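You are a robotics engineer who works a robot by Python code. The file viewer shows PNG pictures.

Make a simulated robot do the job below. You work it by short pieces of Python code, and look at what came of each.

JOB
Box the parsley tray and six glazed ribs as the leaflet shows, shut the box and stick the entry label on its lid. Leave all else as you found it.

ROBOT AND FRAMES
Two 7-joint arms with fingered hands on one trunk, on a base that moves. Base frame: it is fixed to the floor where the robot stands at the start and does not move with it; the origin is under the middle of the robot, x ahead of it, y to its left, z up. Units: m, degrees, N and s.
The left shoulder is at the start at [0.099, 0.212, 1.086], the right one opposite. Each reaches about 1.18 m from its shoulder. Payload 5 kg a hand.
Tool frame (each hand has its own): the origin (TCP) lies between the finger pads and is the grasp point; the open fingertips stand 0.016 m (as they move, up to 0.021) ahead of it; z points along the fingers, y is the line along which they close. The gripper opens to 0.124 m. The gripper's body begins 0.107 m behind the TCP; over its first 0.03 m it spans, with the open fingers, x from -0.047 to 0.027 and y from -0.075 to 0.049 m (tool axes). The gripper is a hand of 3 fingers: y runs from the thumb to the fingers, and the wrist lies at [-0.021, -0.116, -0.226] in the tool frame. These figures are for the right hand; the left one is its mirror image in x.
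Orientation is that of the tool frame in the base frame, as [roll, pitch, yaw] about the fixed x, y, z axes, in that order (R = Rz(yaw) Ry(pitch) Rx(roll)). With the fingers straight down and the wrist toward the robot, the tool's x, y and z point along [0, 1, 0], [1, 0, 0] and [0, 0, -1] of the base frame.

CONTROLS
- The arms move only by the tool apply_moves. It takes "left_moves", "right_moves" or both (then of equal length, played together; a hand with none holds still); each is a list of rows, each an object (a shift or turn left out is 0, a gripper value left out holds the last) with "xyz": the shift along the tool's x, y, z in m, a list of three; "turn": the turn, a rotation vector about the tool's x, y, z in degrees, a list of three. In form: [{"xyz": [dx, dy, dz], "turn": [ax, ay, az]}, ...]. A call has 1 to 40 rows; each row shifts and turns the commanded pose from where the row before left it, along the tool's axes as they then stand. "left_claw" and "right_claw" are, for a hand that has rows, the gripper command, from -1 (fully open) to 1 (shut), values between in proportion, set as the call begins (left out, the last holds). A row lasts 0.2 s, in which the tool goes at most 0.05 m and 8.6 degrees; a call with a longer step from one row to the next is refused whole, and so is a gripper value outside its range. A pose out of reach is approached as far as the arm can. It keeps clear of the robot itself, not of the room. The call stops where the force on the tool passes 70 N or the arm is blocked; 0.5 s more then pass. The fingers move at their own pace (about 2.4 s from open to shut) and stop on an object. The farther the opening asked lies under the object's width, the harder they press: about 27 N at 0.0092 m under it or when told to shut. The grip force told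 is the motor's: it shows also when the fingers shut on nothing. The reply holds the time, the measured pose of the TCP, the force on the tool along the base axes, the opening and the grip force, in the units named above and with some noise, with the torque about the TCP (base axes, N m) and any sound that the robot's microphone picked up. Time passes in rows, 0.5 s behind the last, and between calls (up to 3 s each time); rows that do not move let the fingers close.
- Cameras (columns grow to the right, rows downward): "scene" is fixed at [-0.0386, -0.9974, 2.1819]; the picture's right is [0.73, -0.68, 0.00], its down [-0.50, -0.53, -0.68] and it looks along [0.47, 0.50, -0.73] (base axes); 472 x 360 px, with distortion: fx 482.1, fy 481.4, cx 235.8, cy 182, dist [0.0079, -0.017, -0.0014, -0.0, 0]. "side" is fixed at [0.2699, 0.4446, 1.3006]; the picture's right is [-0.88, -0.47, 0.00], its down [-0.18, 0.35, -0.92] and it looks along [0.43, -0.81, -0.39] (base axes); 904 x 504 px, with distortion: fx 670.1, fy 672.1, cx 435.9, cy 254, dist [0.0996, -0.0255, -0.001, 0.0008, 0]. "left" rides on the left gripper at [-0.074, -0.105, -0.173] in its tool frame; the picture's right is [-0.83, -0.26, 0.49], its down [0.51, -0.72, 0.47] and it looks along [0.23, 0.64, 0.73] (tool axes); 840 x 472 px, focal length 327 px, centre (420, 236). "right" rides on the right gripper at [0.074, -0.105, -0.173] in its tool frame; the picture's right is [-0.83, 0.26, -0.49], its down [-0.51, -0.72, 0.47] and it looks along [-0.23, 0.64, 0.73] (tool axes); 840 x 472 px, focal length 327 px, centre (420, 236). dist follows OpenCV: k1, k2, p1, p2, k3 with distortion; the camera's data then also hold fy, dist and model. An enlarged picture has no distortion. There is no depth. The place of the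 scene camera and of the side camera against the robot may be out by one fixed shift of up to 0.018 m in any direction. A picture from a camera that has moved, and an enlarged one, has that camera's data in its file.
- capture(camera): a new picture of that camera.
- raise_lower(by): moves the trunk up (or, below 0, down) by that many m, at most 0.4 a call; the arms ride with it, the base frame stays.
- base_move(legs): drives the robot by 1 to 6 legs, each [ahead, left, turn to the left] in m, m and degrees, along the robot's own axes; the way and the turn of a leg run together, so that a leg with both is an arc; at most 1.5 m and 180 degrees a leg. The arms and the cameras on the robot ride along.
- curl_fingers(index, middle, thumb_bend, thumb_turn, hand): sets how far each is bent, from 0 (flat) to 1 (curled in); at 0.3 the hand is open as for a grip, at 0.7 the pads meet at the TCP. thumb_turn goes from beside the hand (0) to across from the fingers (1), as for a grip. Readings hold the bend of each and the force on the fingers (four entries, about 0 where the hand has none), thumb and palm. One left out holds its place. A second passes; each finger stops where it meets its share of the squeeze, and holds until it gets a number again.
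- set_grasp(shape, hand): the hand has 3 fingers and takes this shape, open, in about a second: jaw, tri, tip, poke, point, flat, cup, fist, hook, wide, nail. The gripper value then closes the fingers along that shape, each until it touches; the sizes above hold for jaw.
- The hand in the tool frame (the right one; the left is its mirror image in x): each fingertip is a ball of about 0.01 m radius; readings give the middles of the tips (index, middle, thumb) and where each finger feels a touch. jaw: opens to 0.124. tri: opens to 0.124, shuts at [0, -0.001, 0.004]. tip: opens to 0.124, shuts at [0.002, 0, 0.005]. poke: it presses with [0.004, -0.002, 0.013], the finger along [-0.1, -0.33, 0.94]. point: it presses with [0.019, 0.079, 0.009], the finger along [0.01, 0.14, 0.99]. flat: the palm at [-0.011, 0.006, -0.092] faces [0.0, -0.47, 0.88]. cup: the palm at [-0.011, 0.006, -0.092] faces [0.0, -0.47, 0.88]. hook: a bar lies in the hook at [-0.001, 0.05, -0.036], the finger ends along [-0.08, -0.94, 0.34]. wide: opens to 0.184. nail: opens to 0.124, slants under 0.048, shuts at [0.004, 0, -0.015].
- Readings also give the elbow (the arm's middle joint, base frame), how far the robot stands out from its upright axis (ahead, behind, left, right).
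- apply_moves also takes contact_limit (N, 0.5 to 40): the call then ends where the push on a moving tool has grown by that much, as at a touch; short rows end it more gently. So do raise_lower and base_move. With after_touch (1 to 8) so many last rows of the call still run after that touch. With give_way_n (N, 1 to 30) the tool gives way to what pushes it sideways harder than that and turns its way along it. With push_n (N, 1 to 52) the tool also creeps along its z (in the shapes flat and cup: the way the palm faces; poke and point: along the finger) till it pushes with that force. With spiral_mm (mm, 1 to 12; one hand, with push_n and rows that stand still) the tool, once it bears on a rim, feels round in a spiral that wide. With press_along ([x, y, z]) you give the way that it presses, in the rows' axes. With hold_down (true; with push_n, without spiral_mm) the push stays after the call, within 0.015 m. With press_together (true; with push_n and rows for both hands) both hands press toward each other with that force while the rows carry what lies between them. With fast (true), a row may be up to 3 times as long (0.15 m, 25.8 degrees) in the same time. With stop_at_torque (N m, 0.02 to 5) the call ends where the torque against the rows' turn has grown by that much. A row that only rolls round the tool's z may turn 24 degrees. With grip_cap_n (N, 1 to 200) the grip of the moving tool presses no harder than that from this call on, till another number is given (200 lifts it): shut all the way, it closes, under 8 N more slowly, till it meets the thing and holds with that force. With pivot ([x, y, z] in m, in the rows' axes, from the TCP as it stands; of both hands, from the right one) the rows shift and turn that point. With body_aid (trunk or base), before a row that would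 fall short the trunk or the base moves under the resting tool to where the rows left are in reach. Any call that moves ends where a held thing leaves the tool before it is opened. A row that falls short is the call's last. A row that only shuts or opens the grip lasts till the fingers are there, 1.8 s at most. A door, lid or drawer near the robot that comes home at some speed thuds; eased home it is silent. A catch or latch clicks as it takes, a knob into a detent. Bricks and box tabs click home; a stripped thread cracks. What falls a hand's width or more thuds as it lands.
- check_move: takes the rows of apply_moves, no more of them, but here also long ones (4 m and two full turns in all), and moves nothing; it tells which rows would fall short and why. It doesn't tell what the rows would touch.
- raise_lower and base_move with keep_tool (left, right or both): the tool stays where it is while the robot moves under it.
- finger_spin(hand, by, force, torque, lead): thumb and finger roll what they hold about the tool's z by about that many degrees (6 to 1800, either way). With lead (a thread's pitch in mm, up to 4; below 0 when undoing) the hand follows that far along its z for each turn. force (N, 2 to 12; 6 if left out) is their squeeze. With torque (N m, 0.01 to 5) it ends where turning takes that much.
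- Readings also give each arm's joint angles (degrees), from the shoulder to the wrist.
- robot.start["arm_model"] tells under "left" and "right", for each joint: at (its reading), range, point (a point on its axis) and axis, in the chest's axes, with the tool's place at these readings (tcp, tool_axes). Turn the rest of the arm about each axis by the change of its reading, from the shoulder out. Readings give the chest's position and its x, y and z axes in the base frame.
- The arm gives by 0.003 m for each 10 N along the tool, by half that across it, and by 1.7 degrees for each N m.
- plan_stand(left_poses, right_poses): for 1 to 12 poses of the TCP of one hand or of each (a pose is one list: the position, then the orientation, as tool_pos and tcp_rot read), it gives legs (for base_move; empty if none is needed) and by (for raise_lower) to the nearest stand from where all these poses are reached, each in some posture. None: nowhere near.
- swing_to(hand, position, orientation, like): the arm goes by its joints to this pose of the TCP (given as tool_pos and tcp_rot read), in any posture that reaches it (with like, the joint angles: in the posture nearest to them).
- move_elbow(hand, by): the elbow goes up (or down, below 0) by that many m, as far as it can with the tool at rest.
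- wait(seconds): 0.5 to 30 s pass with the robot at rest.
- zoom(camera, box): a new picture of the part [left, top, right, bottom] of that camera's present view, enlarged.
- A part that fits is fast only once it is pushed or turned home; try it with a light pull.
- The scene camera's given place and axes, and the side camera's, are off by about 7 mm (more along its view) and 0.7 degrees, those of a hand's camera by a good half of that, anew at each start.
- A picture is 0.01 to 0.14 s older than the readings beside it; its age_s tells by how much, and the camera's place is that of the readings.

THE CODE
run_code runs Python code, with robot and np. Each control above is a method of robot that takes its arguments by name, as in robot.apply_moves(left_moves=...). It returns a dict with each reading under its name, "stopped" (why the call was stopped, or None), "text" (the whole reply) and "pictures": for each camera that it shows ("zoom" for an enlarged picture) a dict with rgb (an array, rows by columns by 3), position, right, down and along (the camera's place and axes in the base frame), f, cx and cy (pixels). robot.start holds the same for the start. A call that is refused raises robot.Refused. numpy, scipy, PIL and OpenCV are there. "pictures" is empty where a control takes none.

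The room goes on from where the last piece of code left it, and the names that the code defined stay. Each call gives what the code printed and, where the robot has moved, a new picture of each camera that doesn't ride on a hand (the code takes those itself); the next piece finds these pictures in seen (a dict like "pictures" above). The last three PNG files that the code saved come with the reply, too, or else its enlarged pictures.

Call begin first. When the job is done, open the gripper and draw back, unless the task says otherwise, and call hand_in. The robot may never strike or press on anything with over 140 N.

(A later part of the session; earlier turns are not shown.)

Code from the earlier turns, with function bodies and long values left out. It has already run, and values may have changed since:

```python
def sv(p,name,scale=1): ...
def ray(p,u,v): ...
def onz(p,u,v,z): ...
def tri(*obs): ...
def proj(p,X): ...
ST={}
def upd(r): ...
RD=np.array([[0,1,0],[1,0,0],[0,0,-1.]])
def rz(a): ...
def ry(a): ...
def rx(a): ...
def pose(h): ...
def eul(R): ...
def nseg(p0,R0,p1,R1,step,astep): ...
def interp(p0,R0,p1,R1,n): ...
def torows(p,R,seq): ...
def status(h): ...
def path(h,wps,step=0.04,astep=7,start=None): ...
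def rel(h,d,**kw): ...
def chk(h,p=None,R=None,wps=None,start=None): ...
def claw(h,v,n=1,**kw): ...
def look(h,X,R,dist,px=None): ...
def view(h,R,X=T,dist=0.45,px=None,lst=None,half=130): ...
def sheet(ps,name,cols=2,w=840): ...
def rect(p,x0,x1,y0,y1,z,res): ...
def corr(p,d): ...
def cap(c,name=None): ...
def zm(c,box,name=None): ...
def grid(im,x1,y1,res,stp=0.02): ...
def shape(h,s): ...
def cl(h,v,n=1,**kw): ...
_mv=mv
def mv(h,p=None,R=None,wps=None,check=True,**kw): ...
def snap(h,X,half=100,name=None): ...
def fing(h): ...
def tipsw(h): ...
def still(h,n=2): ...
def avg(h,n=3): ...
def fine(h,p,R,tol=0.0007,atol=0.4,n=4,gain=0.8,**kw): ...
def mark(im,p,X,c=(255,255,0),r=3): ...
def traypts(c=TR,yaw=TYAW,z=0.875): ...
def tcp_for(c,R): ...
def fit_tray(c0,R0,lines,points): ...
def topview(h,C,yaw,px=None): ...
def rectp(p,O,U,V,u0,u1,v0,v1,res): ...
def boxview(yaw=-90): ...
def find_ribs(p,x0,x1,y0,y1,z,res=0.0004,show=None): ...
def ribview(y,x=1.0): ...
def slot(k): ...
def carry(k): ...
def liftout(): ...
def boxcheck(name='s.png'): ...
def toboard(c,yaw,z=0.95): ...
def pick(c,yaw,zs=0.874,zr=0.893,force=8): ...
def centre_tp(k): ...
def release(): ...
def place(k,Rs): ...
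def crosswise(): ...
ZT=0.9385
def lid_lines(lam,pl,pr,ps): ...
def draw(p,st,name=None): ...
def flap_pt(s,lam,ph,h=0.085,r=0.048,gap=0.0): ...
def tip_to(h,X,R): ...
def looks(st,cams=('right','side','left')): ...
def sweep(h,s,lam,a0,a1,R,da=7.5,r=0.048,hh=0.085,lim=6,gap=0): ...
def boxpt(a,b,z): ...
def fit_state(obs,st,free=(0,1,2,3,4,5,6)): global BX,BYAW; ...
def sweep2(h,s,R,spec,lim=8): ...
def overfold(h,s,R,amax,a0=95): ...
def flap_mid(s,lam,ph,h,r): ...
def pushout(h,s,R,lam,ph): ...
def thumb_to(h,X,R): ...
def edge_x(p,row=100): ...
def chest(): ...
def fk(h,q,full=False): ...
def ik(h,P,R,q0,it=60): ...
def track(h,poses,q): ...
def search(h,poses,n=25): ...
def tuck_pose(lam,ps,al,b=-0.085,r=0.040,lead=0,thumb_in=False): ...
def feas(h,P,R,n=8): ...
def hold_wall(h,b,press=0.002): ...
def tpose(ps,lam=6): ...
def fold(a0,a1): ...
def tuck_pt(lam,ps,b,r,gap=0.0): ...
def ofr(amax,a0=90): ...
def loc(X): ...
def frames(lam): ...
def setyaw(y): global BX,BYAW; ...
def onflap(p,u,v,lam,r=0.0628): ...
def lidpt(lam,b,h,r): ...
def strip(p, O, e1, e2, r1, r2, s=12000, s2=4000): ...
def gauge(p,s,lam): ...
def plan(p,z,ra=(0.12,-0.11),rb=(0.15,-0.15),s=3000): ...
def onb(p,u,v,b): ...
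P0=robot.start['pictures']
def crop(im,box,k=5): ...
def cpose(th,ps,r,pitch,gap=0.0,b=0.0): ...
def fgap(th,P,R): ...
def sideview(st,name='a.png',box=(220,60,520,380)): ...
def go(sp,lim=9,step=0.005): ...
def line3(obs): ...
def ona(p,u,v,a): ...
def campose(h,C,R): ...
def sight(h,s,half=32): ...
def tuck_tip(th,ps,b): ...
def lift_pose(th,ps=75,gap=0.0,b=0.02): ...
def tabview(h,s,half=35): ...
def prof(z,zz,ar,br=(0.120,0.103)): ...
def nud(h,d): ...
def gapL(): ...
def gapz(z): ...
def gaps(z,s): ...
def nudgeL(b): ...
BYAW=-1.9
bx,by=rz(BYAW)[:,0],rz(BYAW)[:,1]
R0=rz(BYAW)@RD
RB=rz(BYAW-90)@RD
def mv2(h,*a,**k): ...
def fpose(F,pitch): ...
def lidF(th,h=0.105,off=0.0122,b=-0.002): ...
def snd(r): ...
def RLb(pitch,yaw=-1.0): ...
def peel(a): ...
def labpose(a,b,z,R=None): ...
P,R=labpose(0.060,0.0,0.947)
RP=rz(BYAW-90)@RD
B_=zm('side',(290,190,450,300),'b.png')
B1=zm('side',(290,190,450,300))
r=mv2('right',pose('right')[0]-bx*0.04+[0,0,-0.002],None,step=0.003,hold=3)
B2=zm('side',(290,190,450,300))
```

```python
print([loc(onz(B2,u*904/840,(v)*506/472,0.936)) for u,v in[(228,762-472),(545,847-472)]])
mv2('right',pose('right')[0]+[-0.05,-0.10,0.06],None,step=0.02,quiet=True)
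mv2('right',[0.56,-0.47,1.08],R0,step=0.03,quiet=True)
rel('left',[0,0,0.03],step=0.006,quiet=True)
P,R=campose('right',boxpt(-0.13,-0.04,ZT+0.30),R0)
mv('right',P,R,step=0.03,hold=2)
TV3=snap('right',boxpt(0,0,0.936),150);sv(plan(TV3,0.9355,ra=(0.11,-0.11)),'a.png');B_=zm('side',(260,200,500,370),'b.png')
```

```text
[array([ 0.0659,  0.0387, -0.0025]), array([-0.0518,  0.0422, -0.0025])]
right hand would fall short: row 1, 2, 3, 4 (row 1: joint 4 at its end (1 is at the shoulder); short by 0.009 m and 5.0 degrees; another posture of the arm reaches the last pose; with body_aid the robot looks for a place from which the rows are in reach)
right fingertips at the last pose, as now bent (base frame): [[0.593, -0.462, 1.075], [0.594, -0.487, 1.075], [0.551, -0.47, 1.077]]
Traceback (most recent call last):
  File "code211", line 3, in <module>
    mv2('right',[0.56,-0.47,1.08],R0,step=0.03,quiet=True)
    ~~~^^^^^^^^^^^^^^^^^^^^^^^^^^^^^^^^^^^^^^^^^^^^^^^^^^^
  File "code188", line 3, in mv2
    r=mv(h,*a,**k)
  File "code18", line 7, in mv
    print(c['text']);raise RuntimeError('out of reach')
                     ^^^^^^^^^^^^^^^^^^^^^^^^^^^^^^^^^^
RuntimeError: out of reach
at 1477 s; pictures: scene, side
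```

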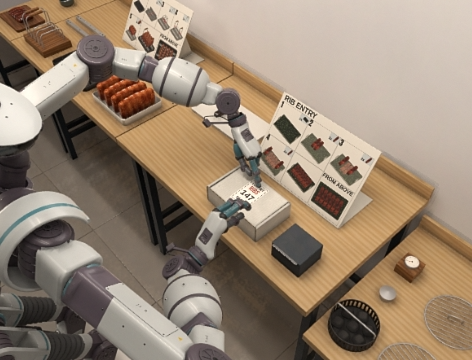

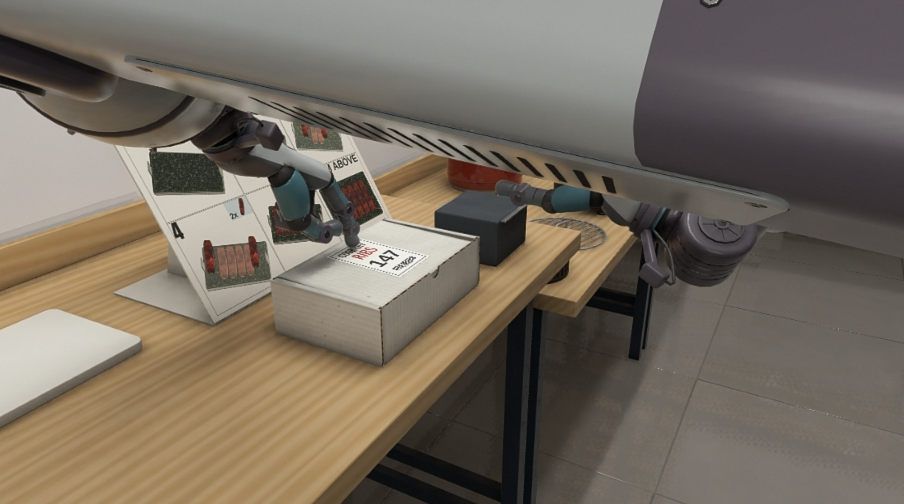

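```python
mv2('right',wps=[([0.63,-0.48,1.08],pose('right')[1]),([0.64,-0.48,1.10],R0)],step=0.03,quiet=True)
rel('left',[0,0.0,0.025],step=0.006,quiet=True);rel('left',[0,0.10,0.02],step=0.02,quiet=True)
P,R=campose('right',boxpt(-0.13,-0.04,ZT+0.30),R0)
mv('right',P,R,step=0.03,hold=2)
TV3=snap('right',boxpt(0,0,0.936),150);sv(plan(TV3,0.9355,ra=(0.11,-0.11)),'a.png')
```

```text
right pos [0.6874, -0.35, 1.0648] rot [179.9, 0.0, 87.7] F [-0.9, -0.5, -0.2] T [0.0, 0.0, -0.01] w 0.0283 g 0.0 ff [0.0, 0.0, 0.0, 0.0, 0.1, 0.0] stop: None
at 1486 s; pictures: scene, side, a.png
```

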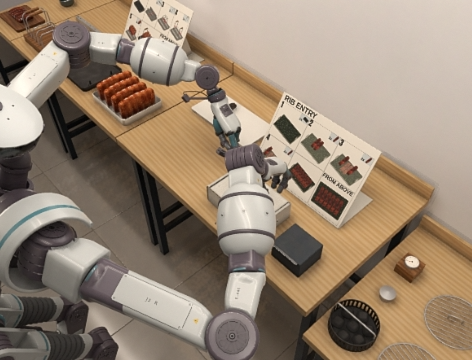

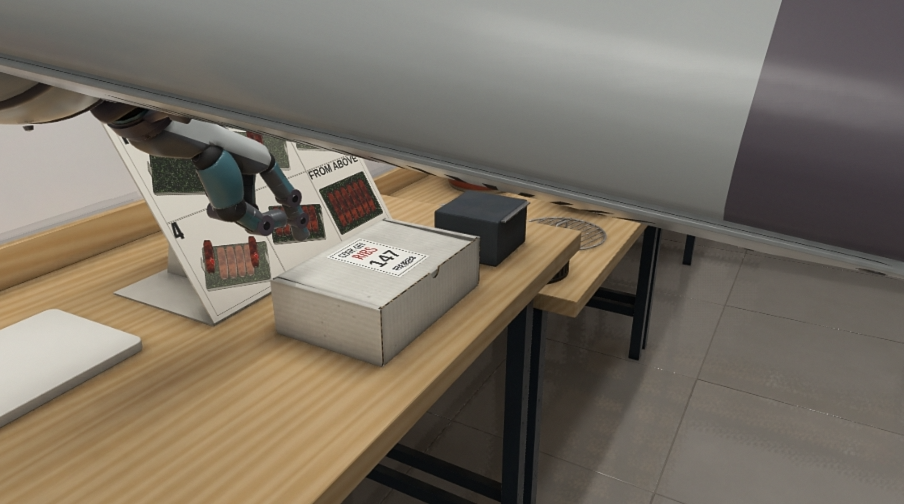

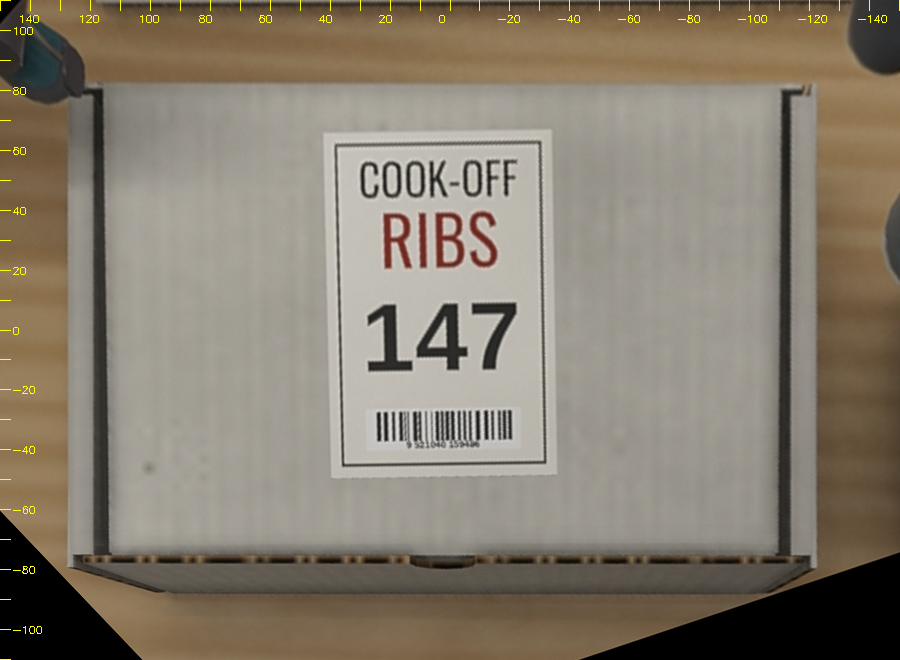

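```python
mv('left',[0.78,0.0,1.12],RB,step=0.03,quiet=True);upd(robot.move_elbow(hand='left',by=0.15))
shape('right','poke');still('right',5);fing('right')
TIP=np.array([0.004,0.002,0.004])
def press(a,b,F=11):
    P=boxpt(a,b,0.9545)-R0@TIP
    mv('right',P,R0,step=0.012,quiet=True)
    r=_mv('right',P+[0,0,-0.02],R0,step=0.002,contact_limit=F,quiet=True) if False else upd(robot.apply_moves(right_moves=[{'xyz':[0,0,0.002]}]*10,contact_limit=F))
    s=snd(r);r=still('right',4);print(round(a,3),round(b,3),loc(tipsw('right')[0]),r.get('right_mean force'),[q[:30] for q in s],snd(r))
    mv('right',pose('right')[0]+[0,0,0.012],None,step=0.006,quiet=True)
mv('right',boxpt(0.0085,0.003,0.99)-R0@TIP,R0,step=0.025,quiet=True)
press(0.0085,0.003)
B_=zm('side',(260,170,500,370),'b.png')
```

```text
poke 0.0 [[0.0044, 0.0006, 0.0039], [-0.0118, -0.0045, -0.057], [0.0076, -0.0047, -0.05]] [0.71, 0.93, 1.0, 1.0] [0.1, 0.1, 0.0, 0.0, 0.0, 0.0]
0.009 0.003 [0.0063 0.0041 0.0075] [0.22, 0.61, 3.46] ['stopped in row 9 (right hand):'] []
at 1500 s; pictures: scene, side, b.png
```

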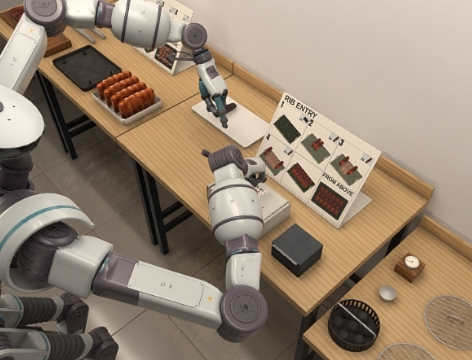

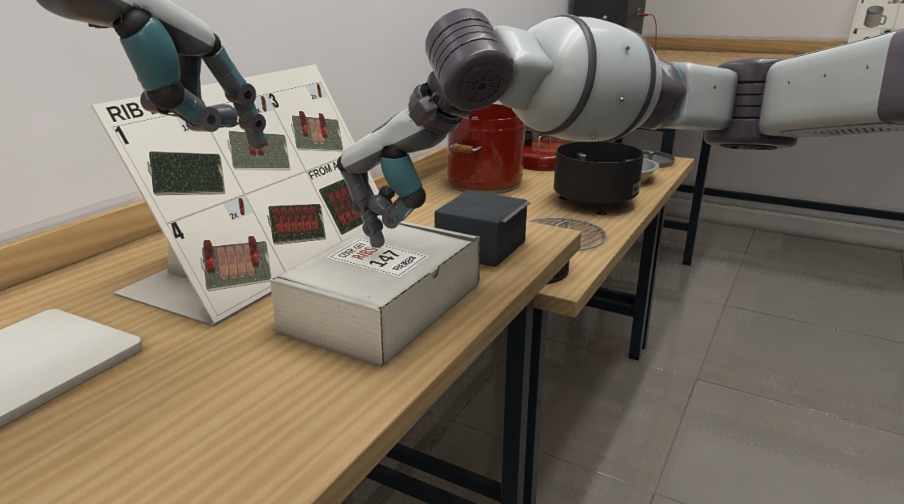

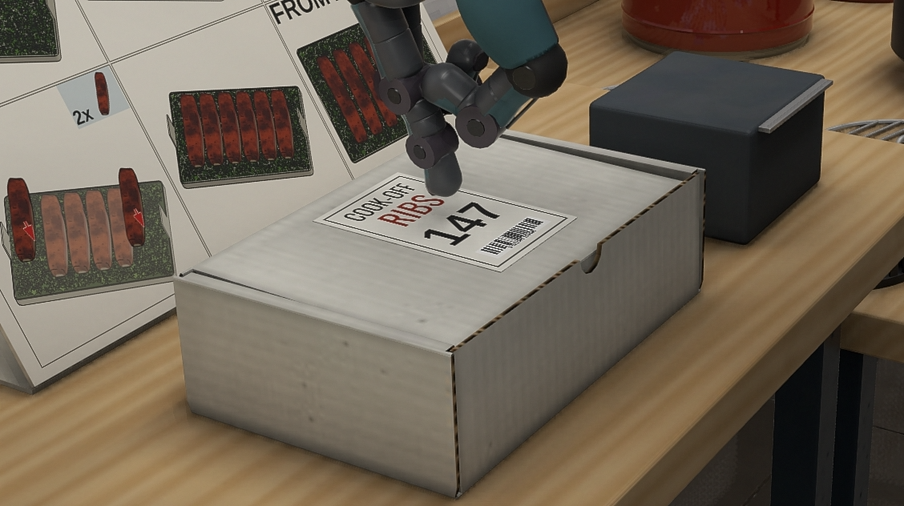

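```python
def press(a,b,F=10):
    P=boxpt(a,b,0.953)-R0@TIP
    mv('right',P,R0,step=0.012,quiet=True)
    r=upd(robot.apply_moves(right_moves=[{'xyz':[0,0,0.002]}]*8,contact_limit=3))
    r=upd(robot.apply_moves(right_moves=[{'xyz':[0,0,0]}]*7,push_n=F,press_along=[0,0,1]))
    print(round(a,3),round(b,3),loc(tipsw('right')[0]),r.get('right_mean force'),r['right_force'],ST['right_finger forces'][0],r['stopped'],snd(r))
    mv('right',pose('right')[0]+[0,0,0.014],None,step=0.005,quiet=True)
press(0.0085,0.003)
B_=zm('side',(260,170,500,370),'b.png')
```

```text
0.009 0.003 [0.0095 0.0041 0.0057] [0.08, -0.63, 8.42] [-0.6, -2.4, 10.6] 10.1 None []
at 1505 s; pictures: scene, side, b.png
```

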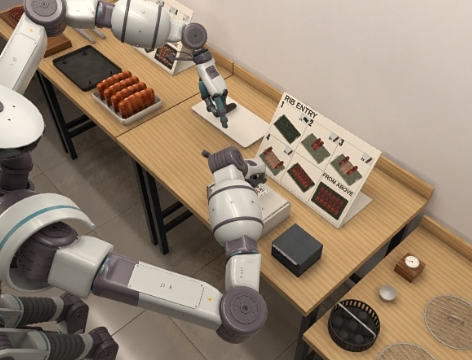

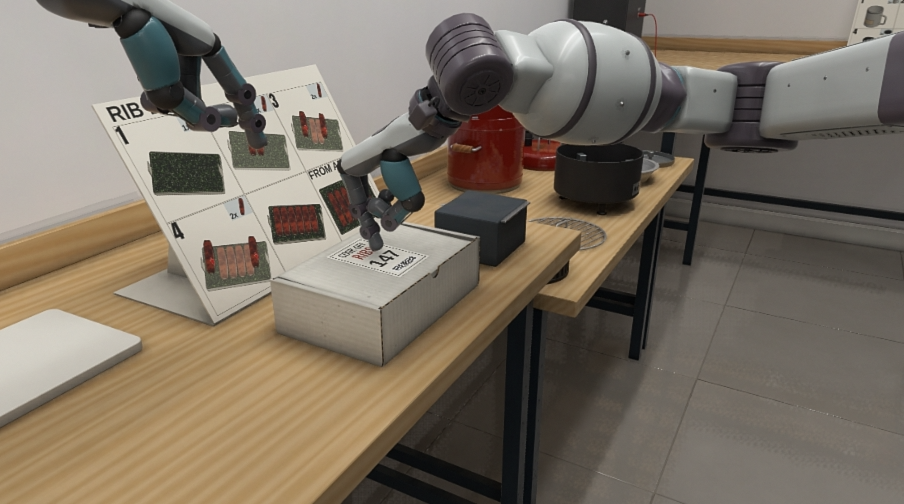

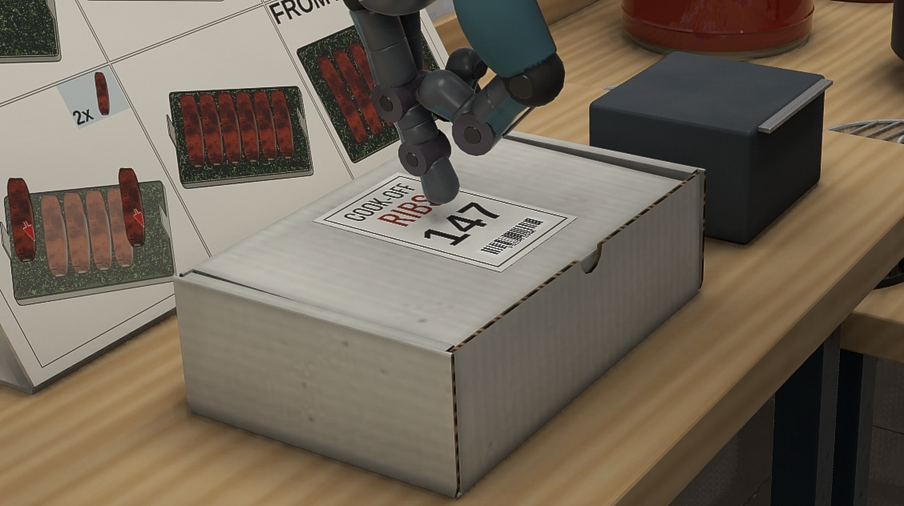

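```python
for a,b in[(0.022,0),(0.045,0),(0.045,0.027),(0.022,0.027),(0,0.027),(-0.022,0.027),(-0.045,0.027),(-0.045,0),(-0.022,0),(-0.045,-0.027),(-0.022,-0.027),(0,-0.027),(0.022,-0.027),(0.045,-0.027)]:
    press(0.0085+a,0.003+b)
mv('right',pose('right')[0]+[0,0,0.03],None,step=0.015,quiet=True)
B_=zm('side',(260,170,500,370),'b.png')
```

```text
0.03 0.003 [0.0284 0.0026 0.0079] [0.1, -1.18, 8.83] [1.8, -0.7, 10.0] 10.8 None []
0.053 0.003 [0.0506 0.0024 0.0071] [1.93, 0.63, 8.72] [1.2, -0.3, 9.0] 9.6 None []
0.053 0.03 [0.0549 0.0308 0.0076] [0.88, 0.18, 8.78] [1.2, 0.8, 10.7] 10.4 None []
0.03 0.03 [0.0287 0.028  0.0077] [0.98, 0.43, 9.28] [1.9, 0.7, 10.2] 9.6 None []
0.009 0.03 [0.0091 0.0305 0.0061] [0.83, 0.06, 8.93] [0.1, -1.3, 10.1] 10.1 None []
-0.013 0.03 [-0.0144  0.0315  0.0066] [-0.24, -0.37, 9.26] [0.6, -0.4, 11.7] 11.4 None []
-0.036 0.03 [-0.0368  0.0283  0.0044] [0.51, -0.92, 8.43] [0.5, -0.6, 9.9] 10.1 None []
-0.036 0.003 [-0.038   0.0067  0.0051] [0.03, -0.67, 9.15] [-0.5, 0.4, 10.1] 10.1 None []
-0.013 0.003 [-0.0134  0.0052  0.0049] [0.61, -0.53, 9.01] [0.1, -1.7, 11.1] 10.9 None []
-0.036 -0.024 [-0.0381 -0.0218  0.0046] [0.4, -1.26, 9.0] [-0.3, -0.8, 11.2] 10.7 None []
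-0.013 -0.024 [-0.0121 -0.0249  0.0062] [0.34, -0.61, 9.24] [-0.2, -1.4, 10.3] 10.2 None []
0.009 -0.024 [ 0.007  -0.0248  0.0065] [0.53, -0.78, 9.08] [-0.4, -2.0, 11.3] 10.7 None []
0.03 -0.024 [ 0.0279 -0.0233  0.0067] [-0.06, -0.07, 8.92] [-0.4, -0.9, 10.4] 10.4 None []
0.053 -0.024 [ 0.054  -0.0234  0.0063] [0.68, -0.59, 8.16] [0.3, -0.5, 8.8] 9.3 None []
at 1582 s; pictures: scene, side, b.png
```

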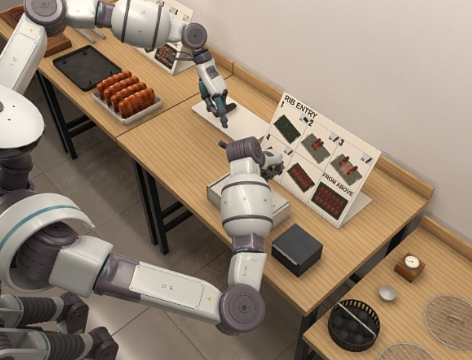

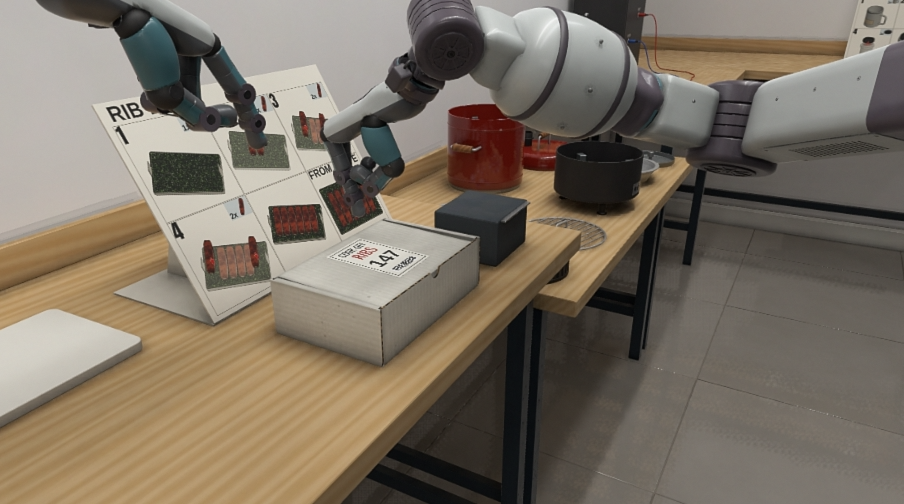

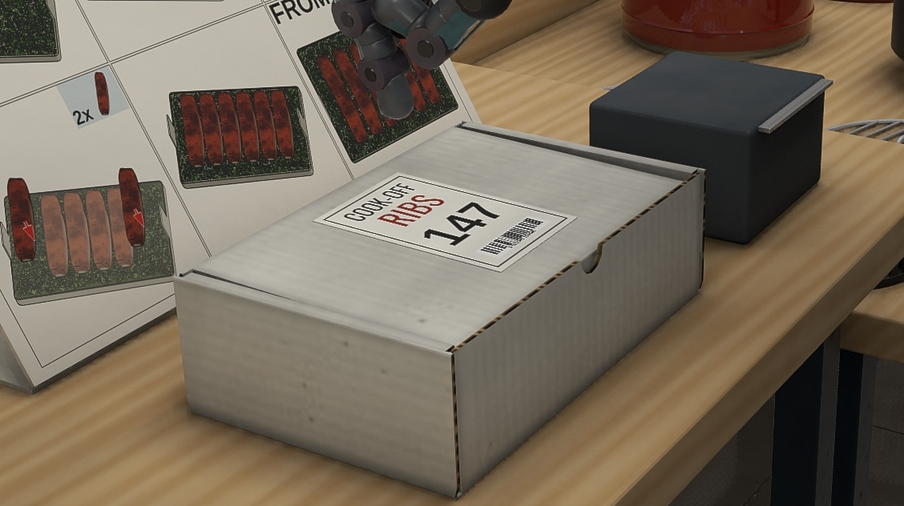

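```python
Ba=zm('side',(310,225,450,300))
mv('right',boxpt(0.02,0.003,0.953)-R0@TIP,R0,step=0.012,quiet=True)
r=upd(robot.apply_moves(right_moves=[{'xyz':[0,0,0.0015]}]*10,contact_limit=2))
r=upd(robot.apply_moves(right_moves=[{'xyz':[0,0,0]}]*4,push_n=2,press_along=[0,0,1]));t0=loc(tipsw('right')[0]);print(t0,r.get('right_mean force'))
r=upd(robot.apply_moves(right_moves=[{'xyz':[0,-0.0015,0]}]*8,push_n=2,press_along=[0,0,1]));print(loc(tipsw('right')[0]),r['right_force'],r.get('right_touch'))
mv('right',pose('right')[0]+[0,0,0.05],None,step=0.008,quiet=True)
Bb=zm('side',(310,225,450,300));sheet([Ba,Bb],'b.png',cols=1)
```

```text
[0.0193 0.0042 0.0071] [0.33, 0.2, 2.03]
[0.0071 0.0023 0.006 ] [0.7, 0.2, 2.3] [[0.0082, 0.0048, 0.0147], None, None]
at 1591 s; pictures: scene, side, b.png
```

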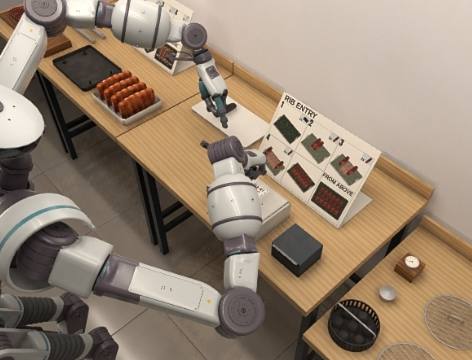

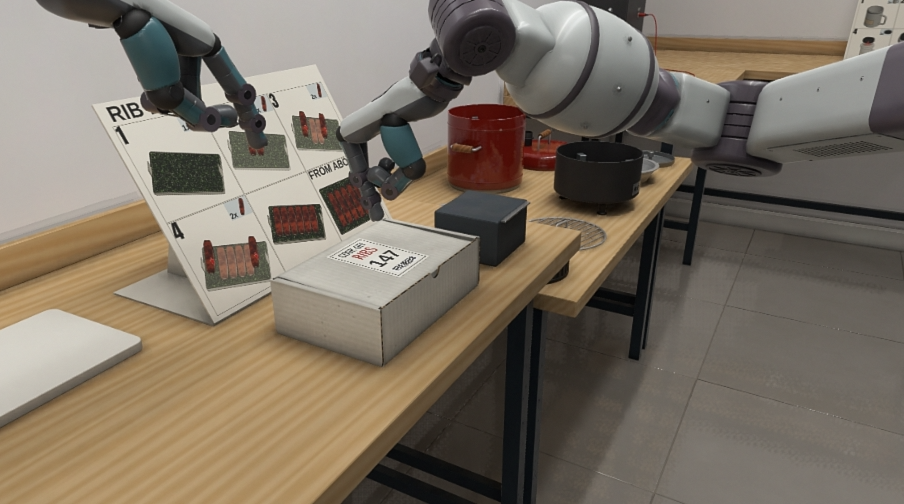

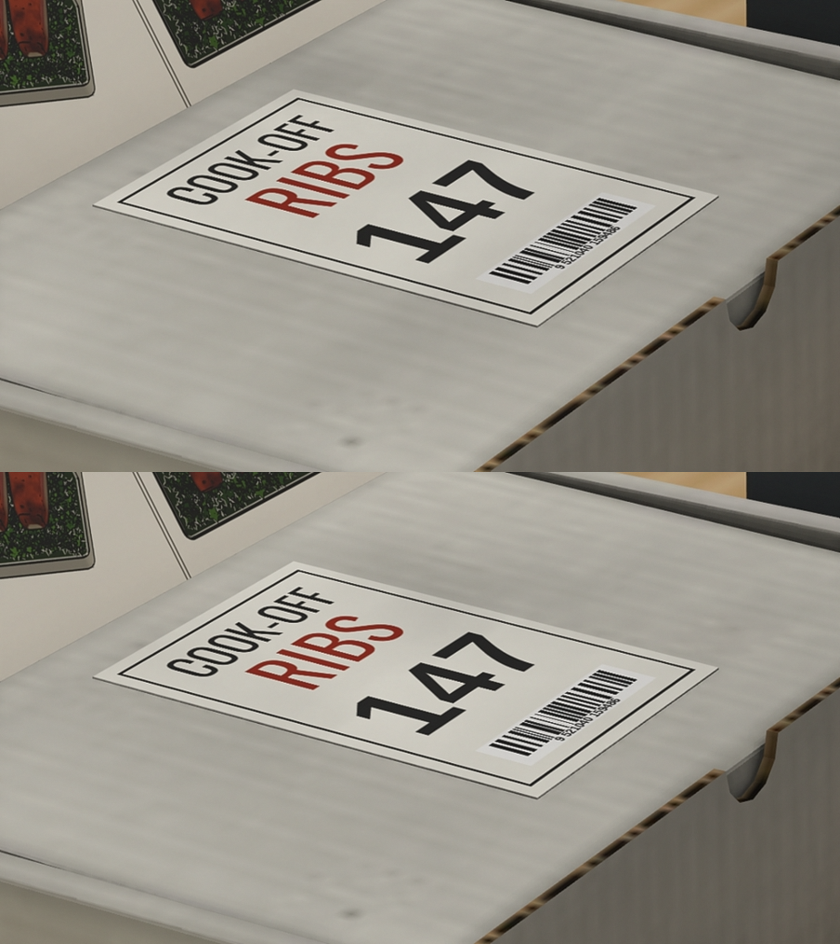

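```python
shape('right','point');still('right',4);fing('right')
RQ=rz(BYAW)@ry(-22)@RD;dn=(RQ.T@[0,0,-1.]).tolist()
mv('right',tip_to('right',boxpt(0.02,0.003,0.975),RQ),RQ,step=0.015,quiet=True)
print([loc(t) for t in tipsw('right')])
```

```text
point 0.1189 [[0.0196, 0.0766, 0.0001], [-0.0134, -0.0091, -0.0696], [0.0234, 0.037, -0.0329]] [0.28, 1.0, 1.0, 0.87] [0.1, 0.0, 0.0, 0.1, 0.0, 0.1]
[array([ 0.0189, -0.0001,  0.0378]), array([-0.0867, -0.0333,  0.0702]), array([-0.0302,  0.0036,  0.0535])]
at 1595 s; pictures: scene, side
```

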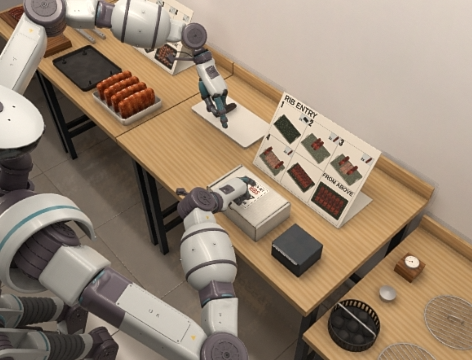

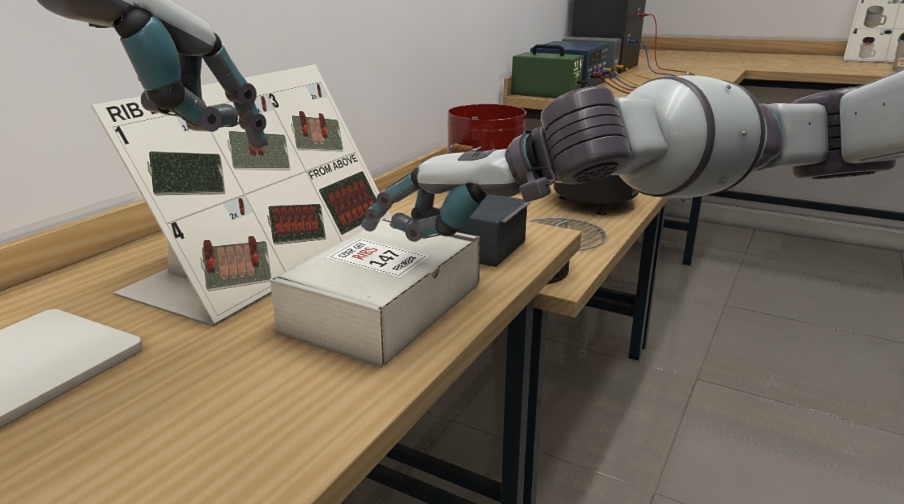

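```python
RQ=rz(BYAW)@ry(-12)@RD;dn=RQ.T@np.array([0,0,-1.]);bk=RQ.T@(-bx)
mv('right',tip_to('right',boxpt(0.02,0.003,0.955),RQ),RQ,step=0.008,quiet=True)
r=upd(robot.apply_moves(right_moves=[{'xyz':(dn*0.0015).tolist()}]*10,contact_limit=2))
r=upd(robot.apply_moves(right_moves=[{'xyz':[0,0,0]}]*4,push_n=2,press_along=dn.tolist()));print(loc(tipsw('right')[0]),r.get('right_mean force'),r.get('right_touch'))
for i in range(2):
    r=upd(robot.apply_moves(right_moves=[{'xyz':(bk*0.001).tolist()}]*4,push_n=2,press_along=dn.tolist()));print(loc(tipsw('right')[0]),r['right_force'],r.get('right_touch'))
mv('right',pose('right')[0]+[0,0,0.06],None,step=0.006,quiet=True)
Bc=zm('side',(310,225,450,300));sheet([Ba,Bc],'b.png',cols=1)
```

```text
[0.0234 0.0058 0.0042] [0.0, 0.0, 2.38] [[0.02, 0.0772, 0.0084], None, None]
[0.0199 0.0063 0.0043] [1.1, 0.4, 2.2] [[0.0197, 0.0757, 0.0084], None, None]
[0.0138 0.0056 0.0042] [0.5, 0.1, 1.2] [[0.0184, 0.0757, 0.0078], None, None]
at 1604 s; pictures: scene, side, b.png
```

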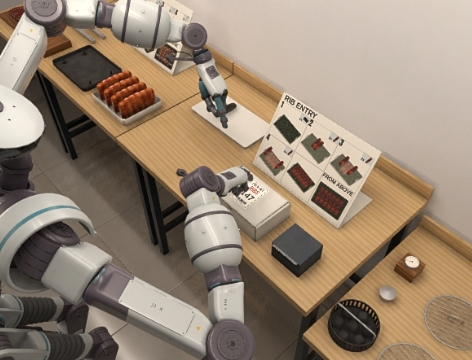

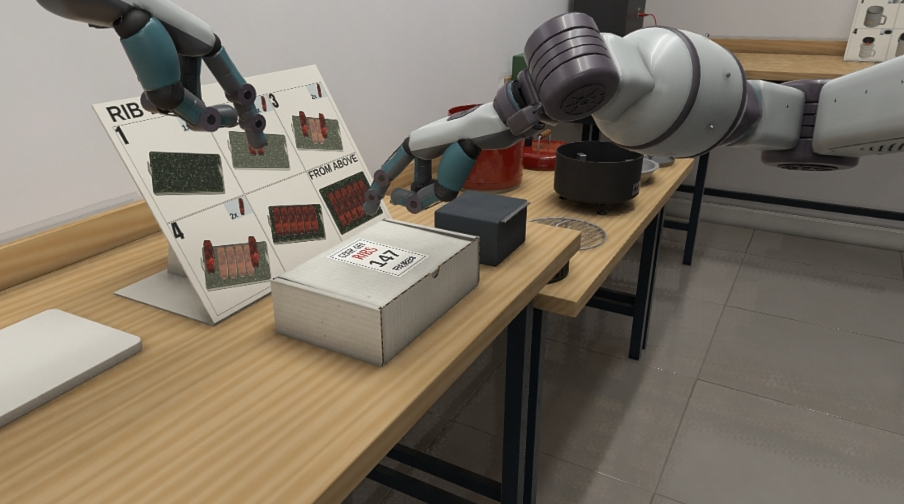

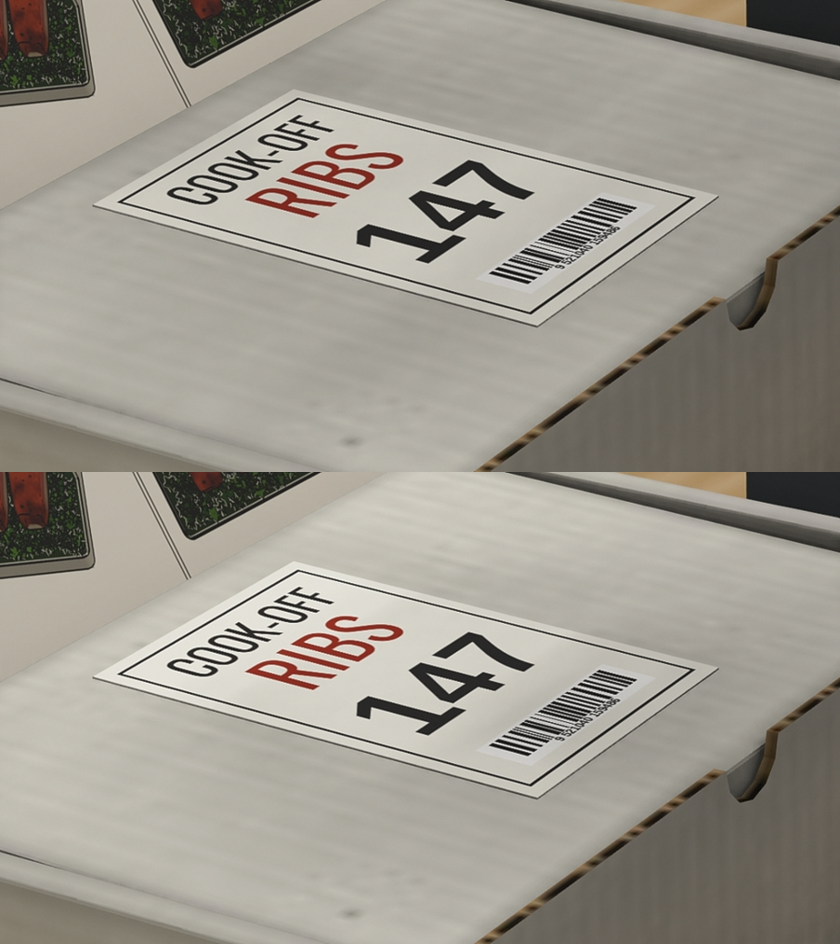

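```python
mv('right',wps=[(pose('right')[0]+[0,0,0.08],None),([0.52,-0.52,1.15],R0)],step=0.03,quiet=True)
shape('right','jaw');cl('right',-1,3,grip_cap_n=200)
shape('left','jaw');cl('left',-1,3,grip_cap_n=200)
mv('left',[0.60,0.10,1.20],rz(-40)@RD,step=0.03,quiet=True);upd(robot.move_elbow(hand='left',by=0.15))
r=upd(robot.wait(seconds=20));status('left');status('right');print(ST['left_elbow'])
A_=cap('scene');B_=cap('side')
sv(np.hstack([crop(P0['scene']['rgb'],(0,0,472,360),1.5),crop(A_['rgb'],(0,0,472,360),1.5)]),'a.png')
sv(np.vstack([P0['side']['rgb'],B_['rgb']]),'b.png')
C_=zm('side',(255,190,535,375),'c.png')
```

```text
left pos [0.5978, 0.1001, 1.2014] rot [-179.9, -0.1, 49.6] F [0.1, -0.3, -0.6] T [0.0, -0.02, 0.01] w 0.1235 g 0.1 ff [0.0, 0.1, 0.0, 0.0, 0.0, 0.0] stop: None
right pos [0.5206, -0.5199, 1.148] rot [180.0, 0.1, 88.2] F [-0.3, -0.7, -0.1] T [-0.05, -0.02, 0.0] w 0.1235 g 0.0 ff [0.0, 0.0, 0.1, 0.0, 0.0, 0.1] stop: None
[0.2879, 0.5673, 1.4748]
at 1634 s; pictures: scene, side, a.png, b.png, c.png
```

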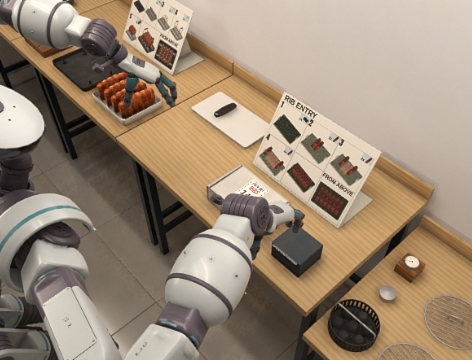

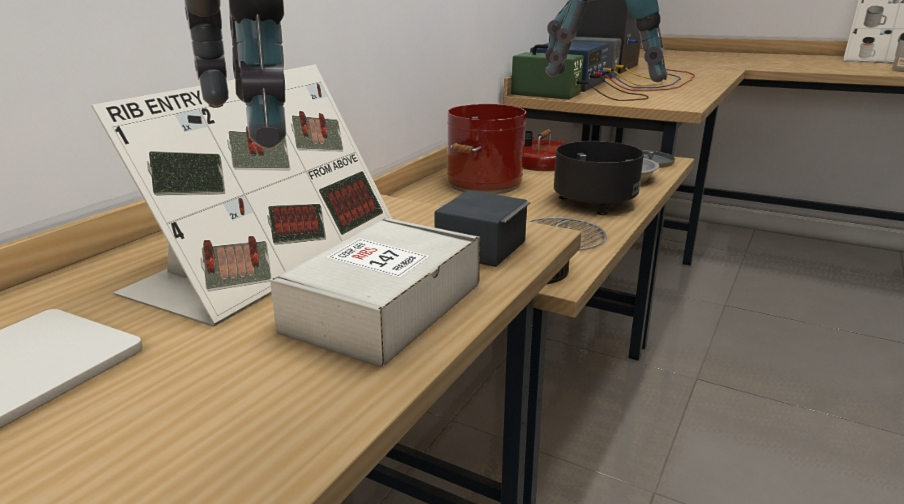

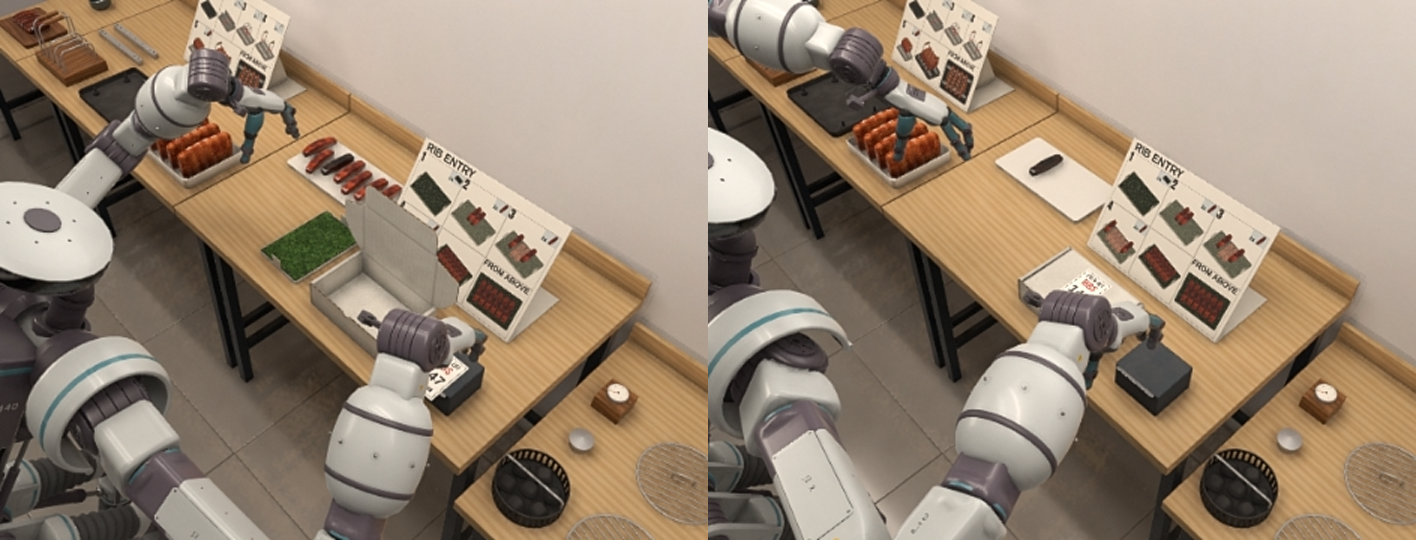

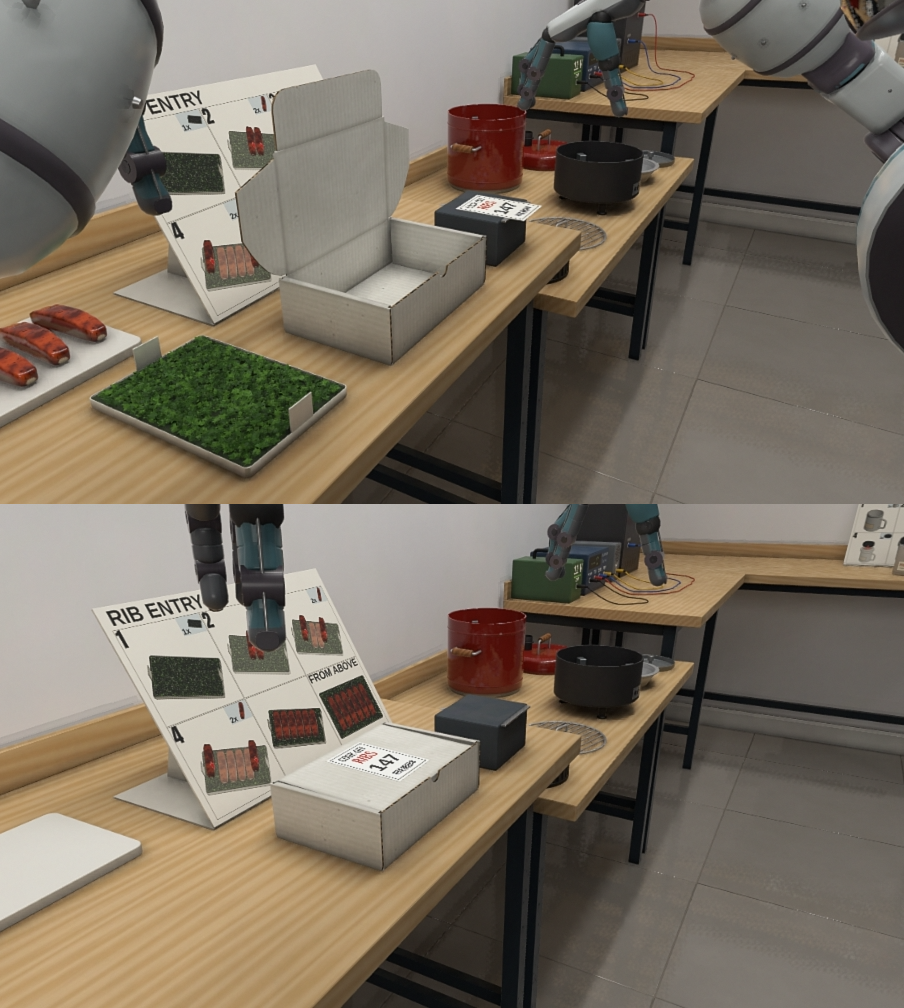

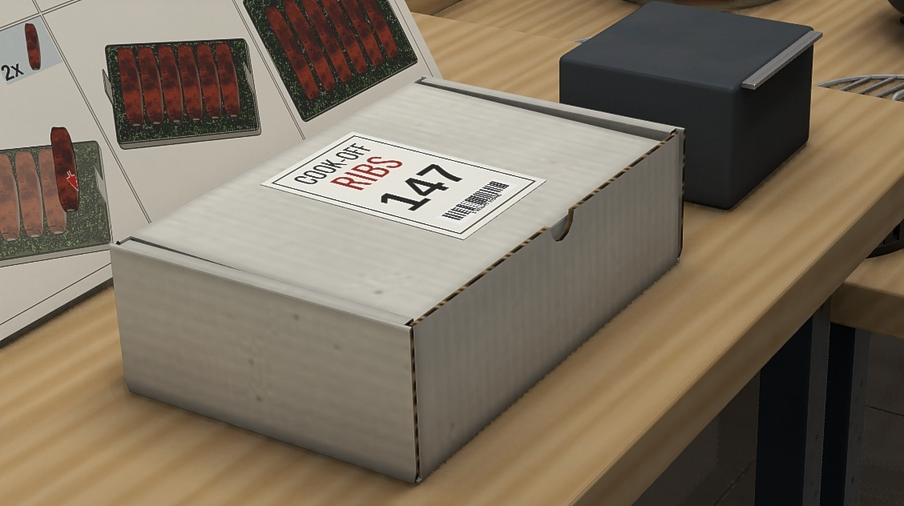

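```python
from PIL import Image
r1 = robot.capture(camera="side")
r2 = robot.capture(camera="scene")
r3 = robot.capture(camera="left")
Image.fromarray(np.asarray(r1["pictures"]["side"]["rgb"]).astype(np.uint8)).save("final_side.png")
Image.fromarray(np.asarray(r2["pictures"]["scene"]["rgb"]).astype(np.uint8)).resize((944,720)).save("final_scene.png")
Image.fromarray(np.asarray(r3["pictures"]["left"]["rgb"]).astype(np.uint8)).save("final_left.png")
print(r3["text"][:1500])
```

```text
taken
at 1634 s; pictures: final_side.png, final_scene.png, final_left.png
```

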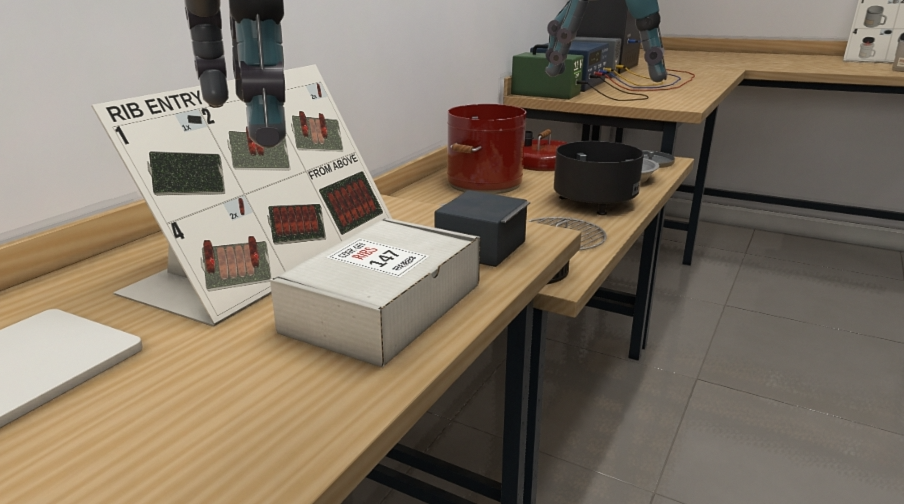

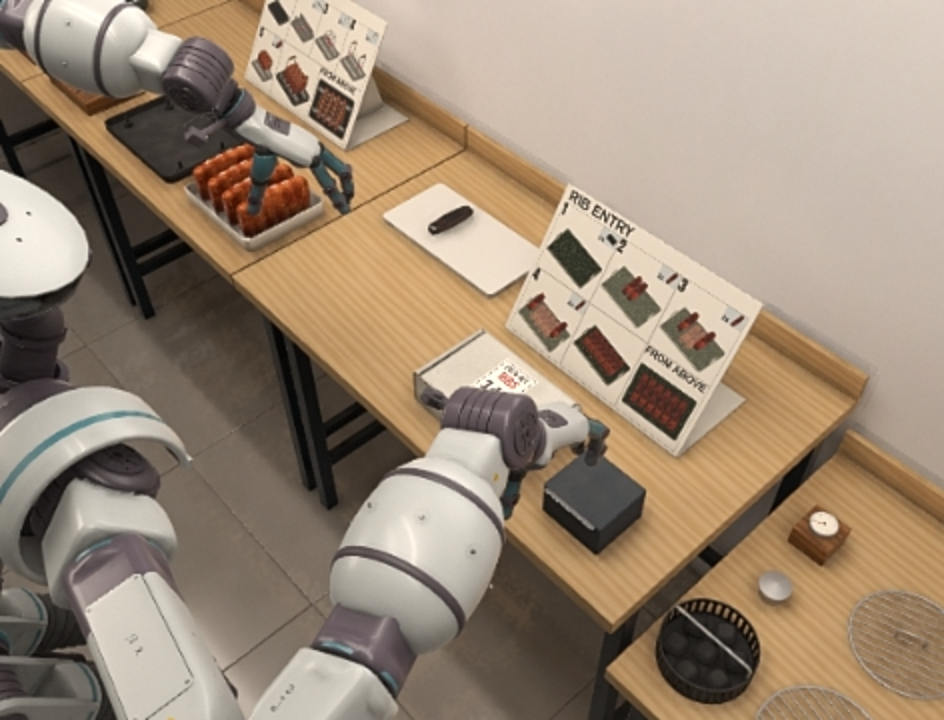

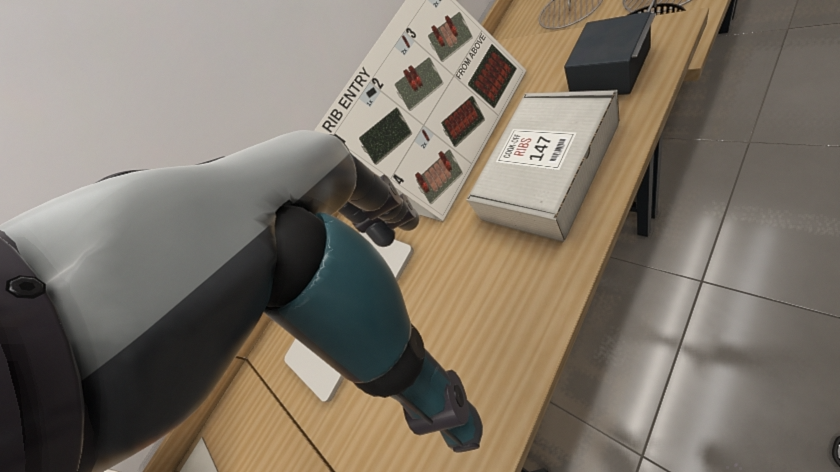

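Request:
hand_in()

```text
Handed in.
```

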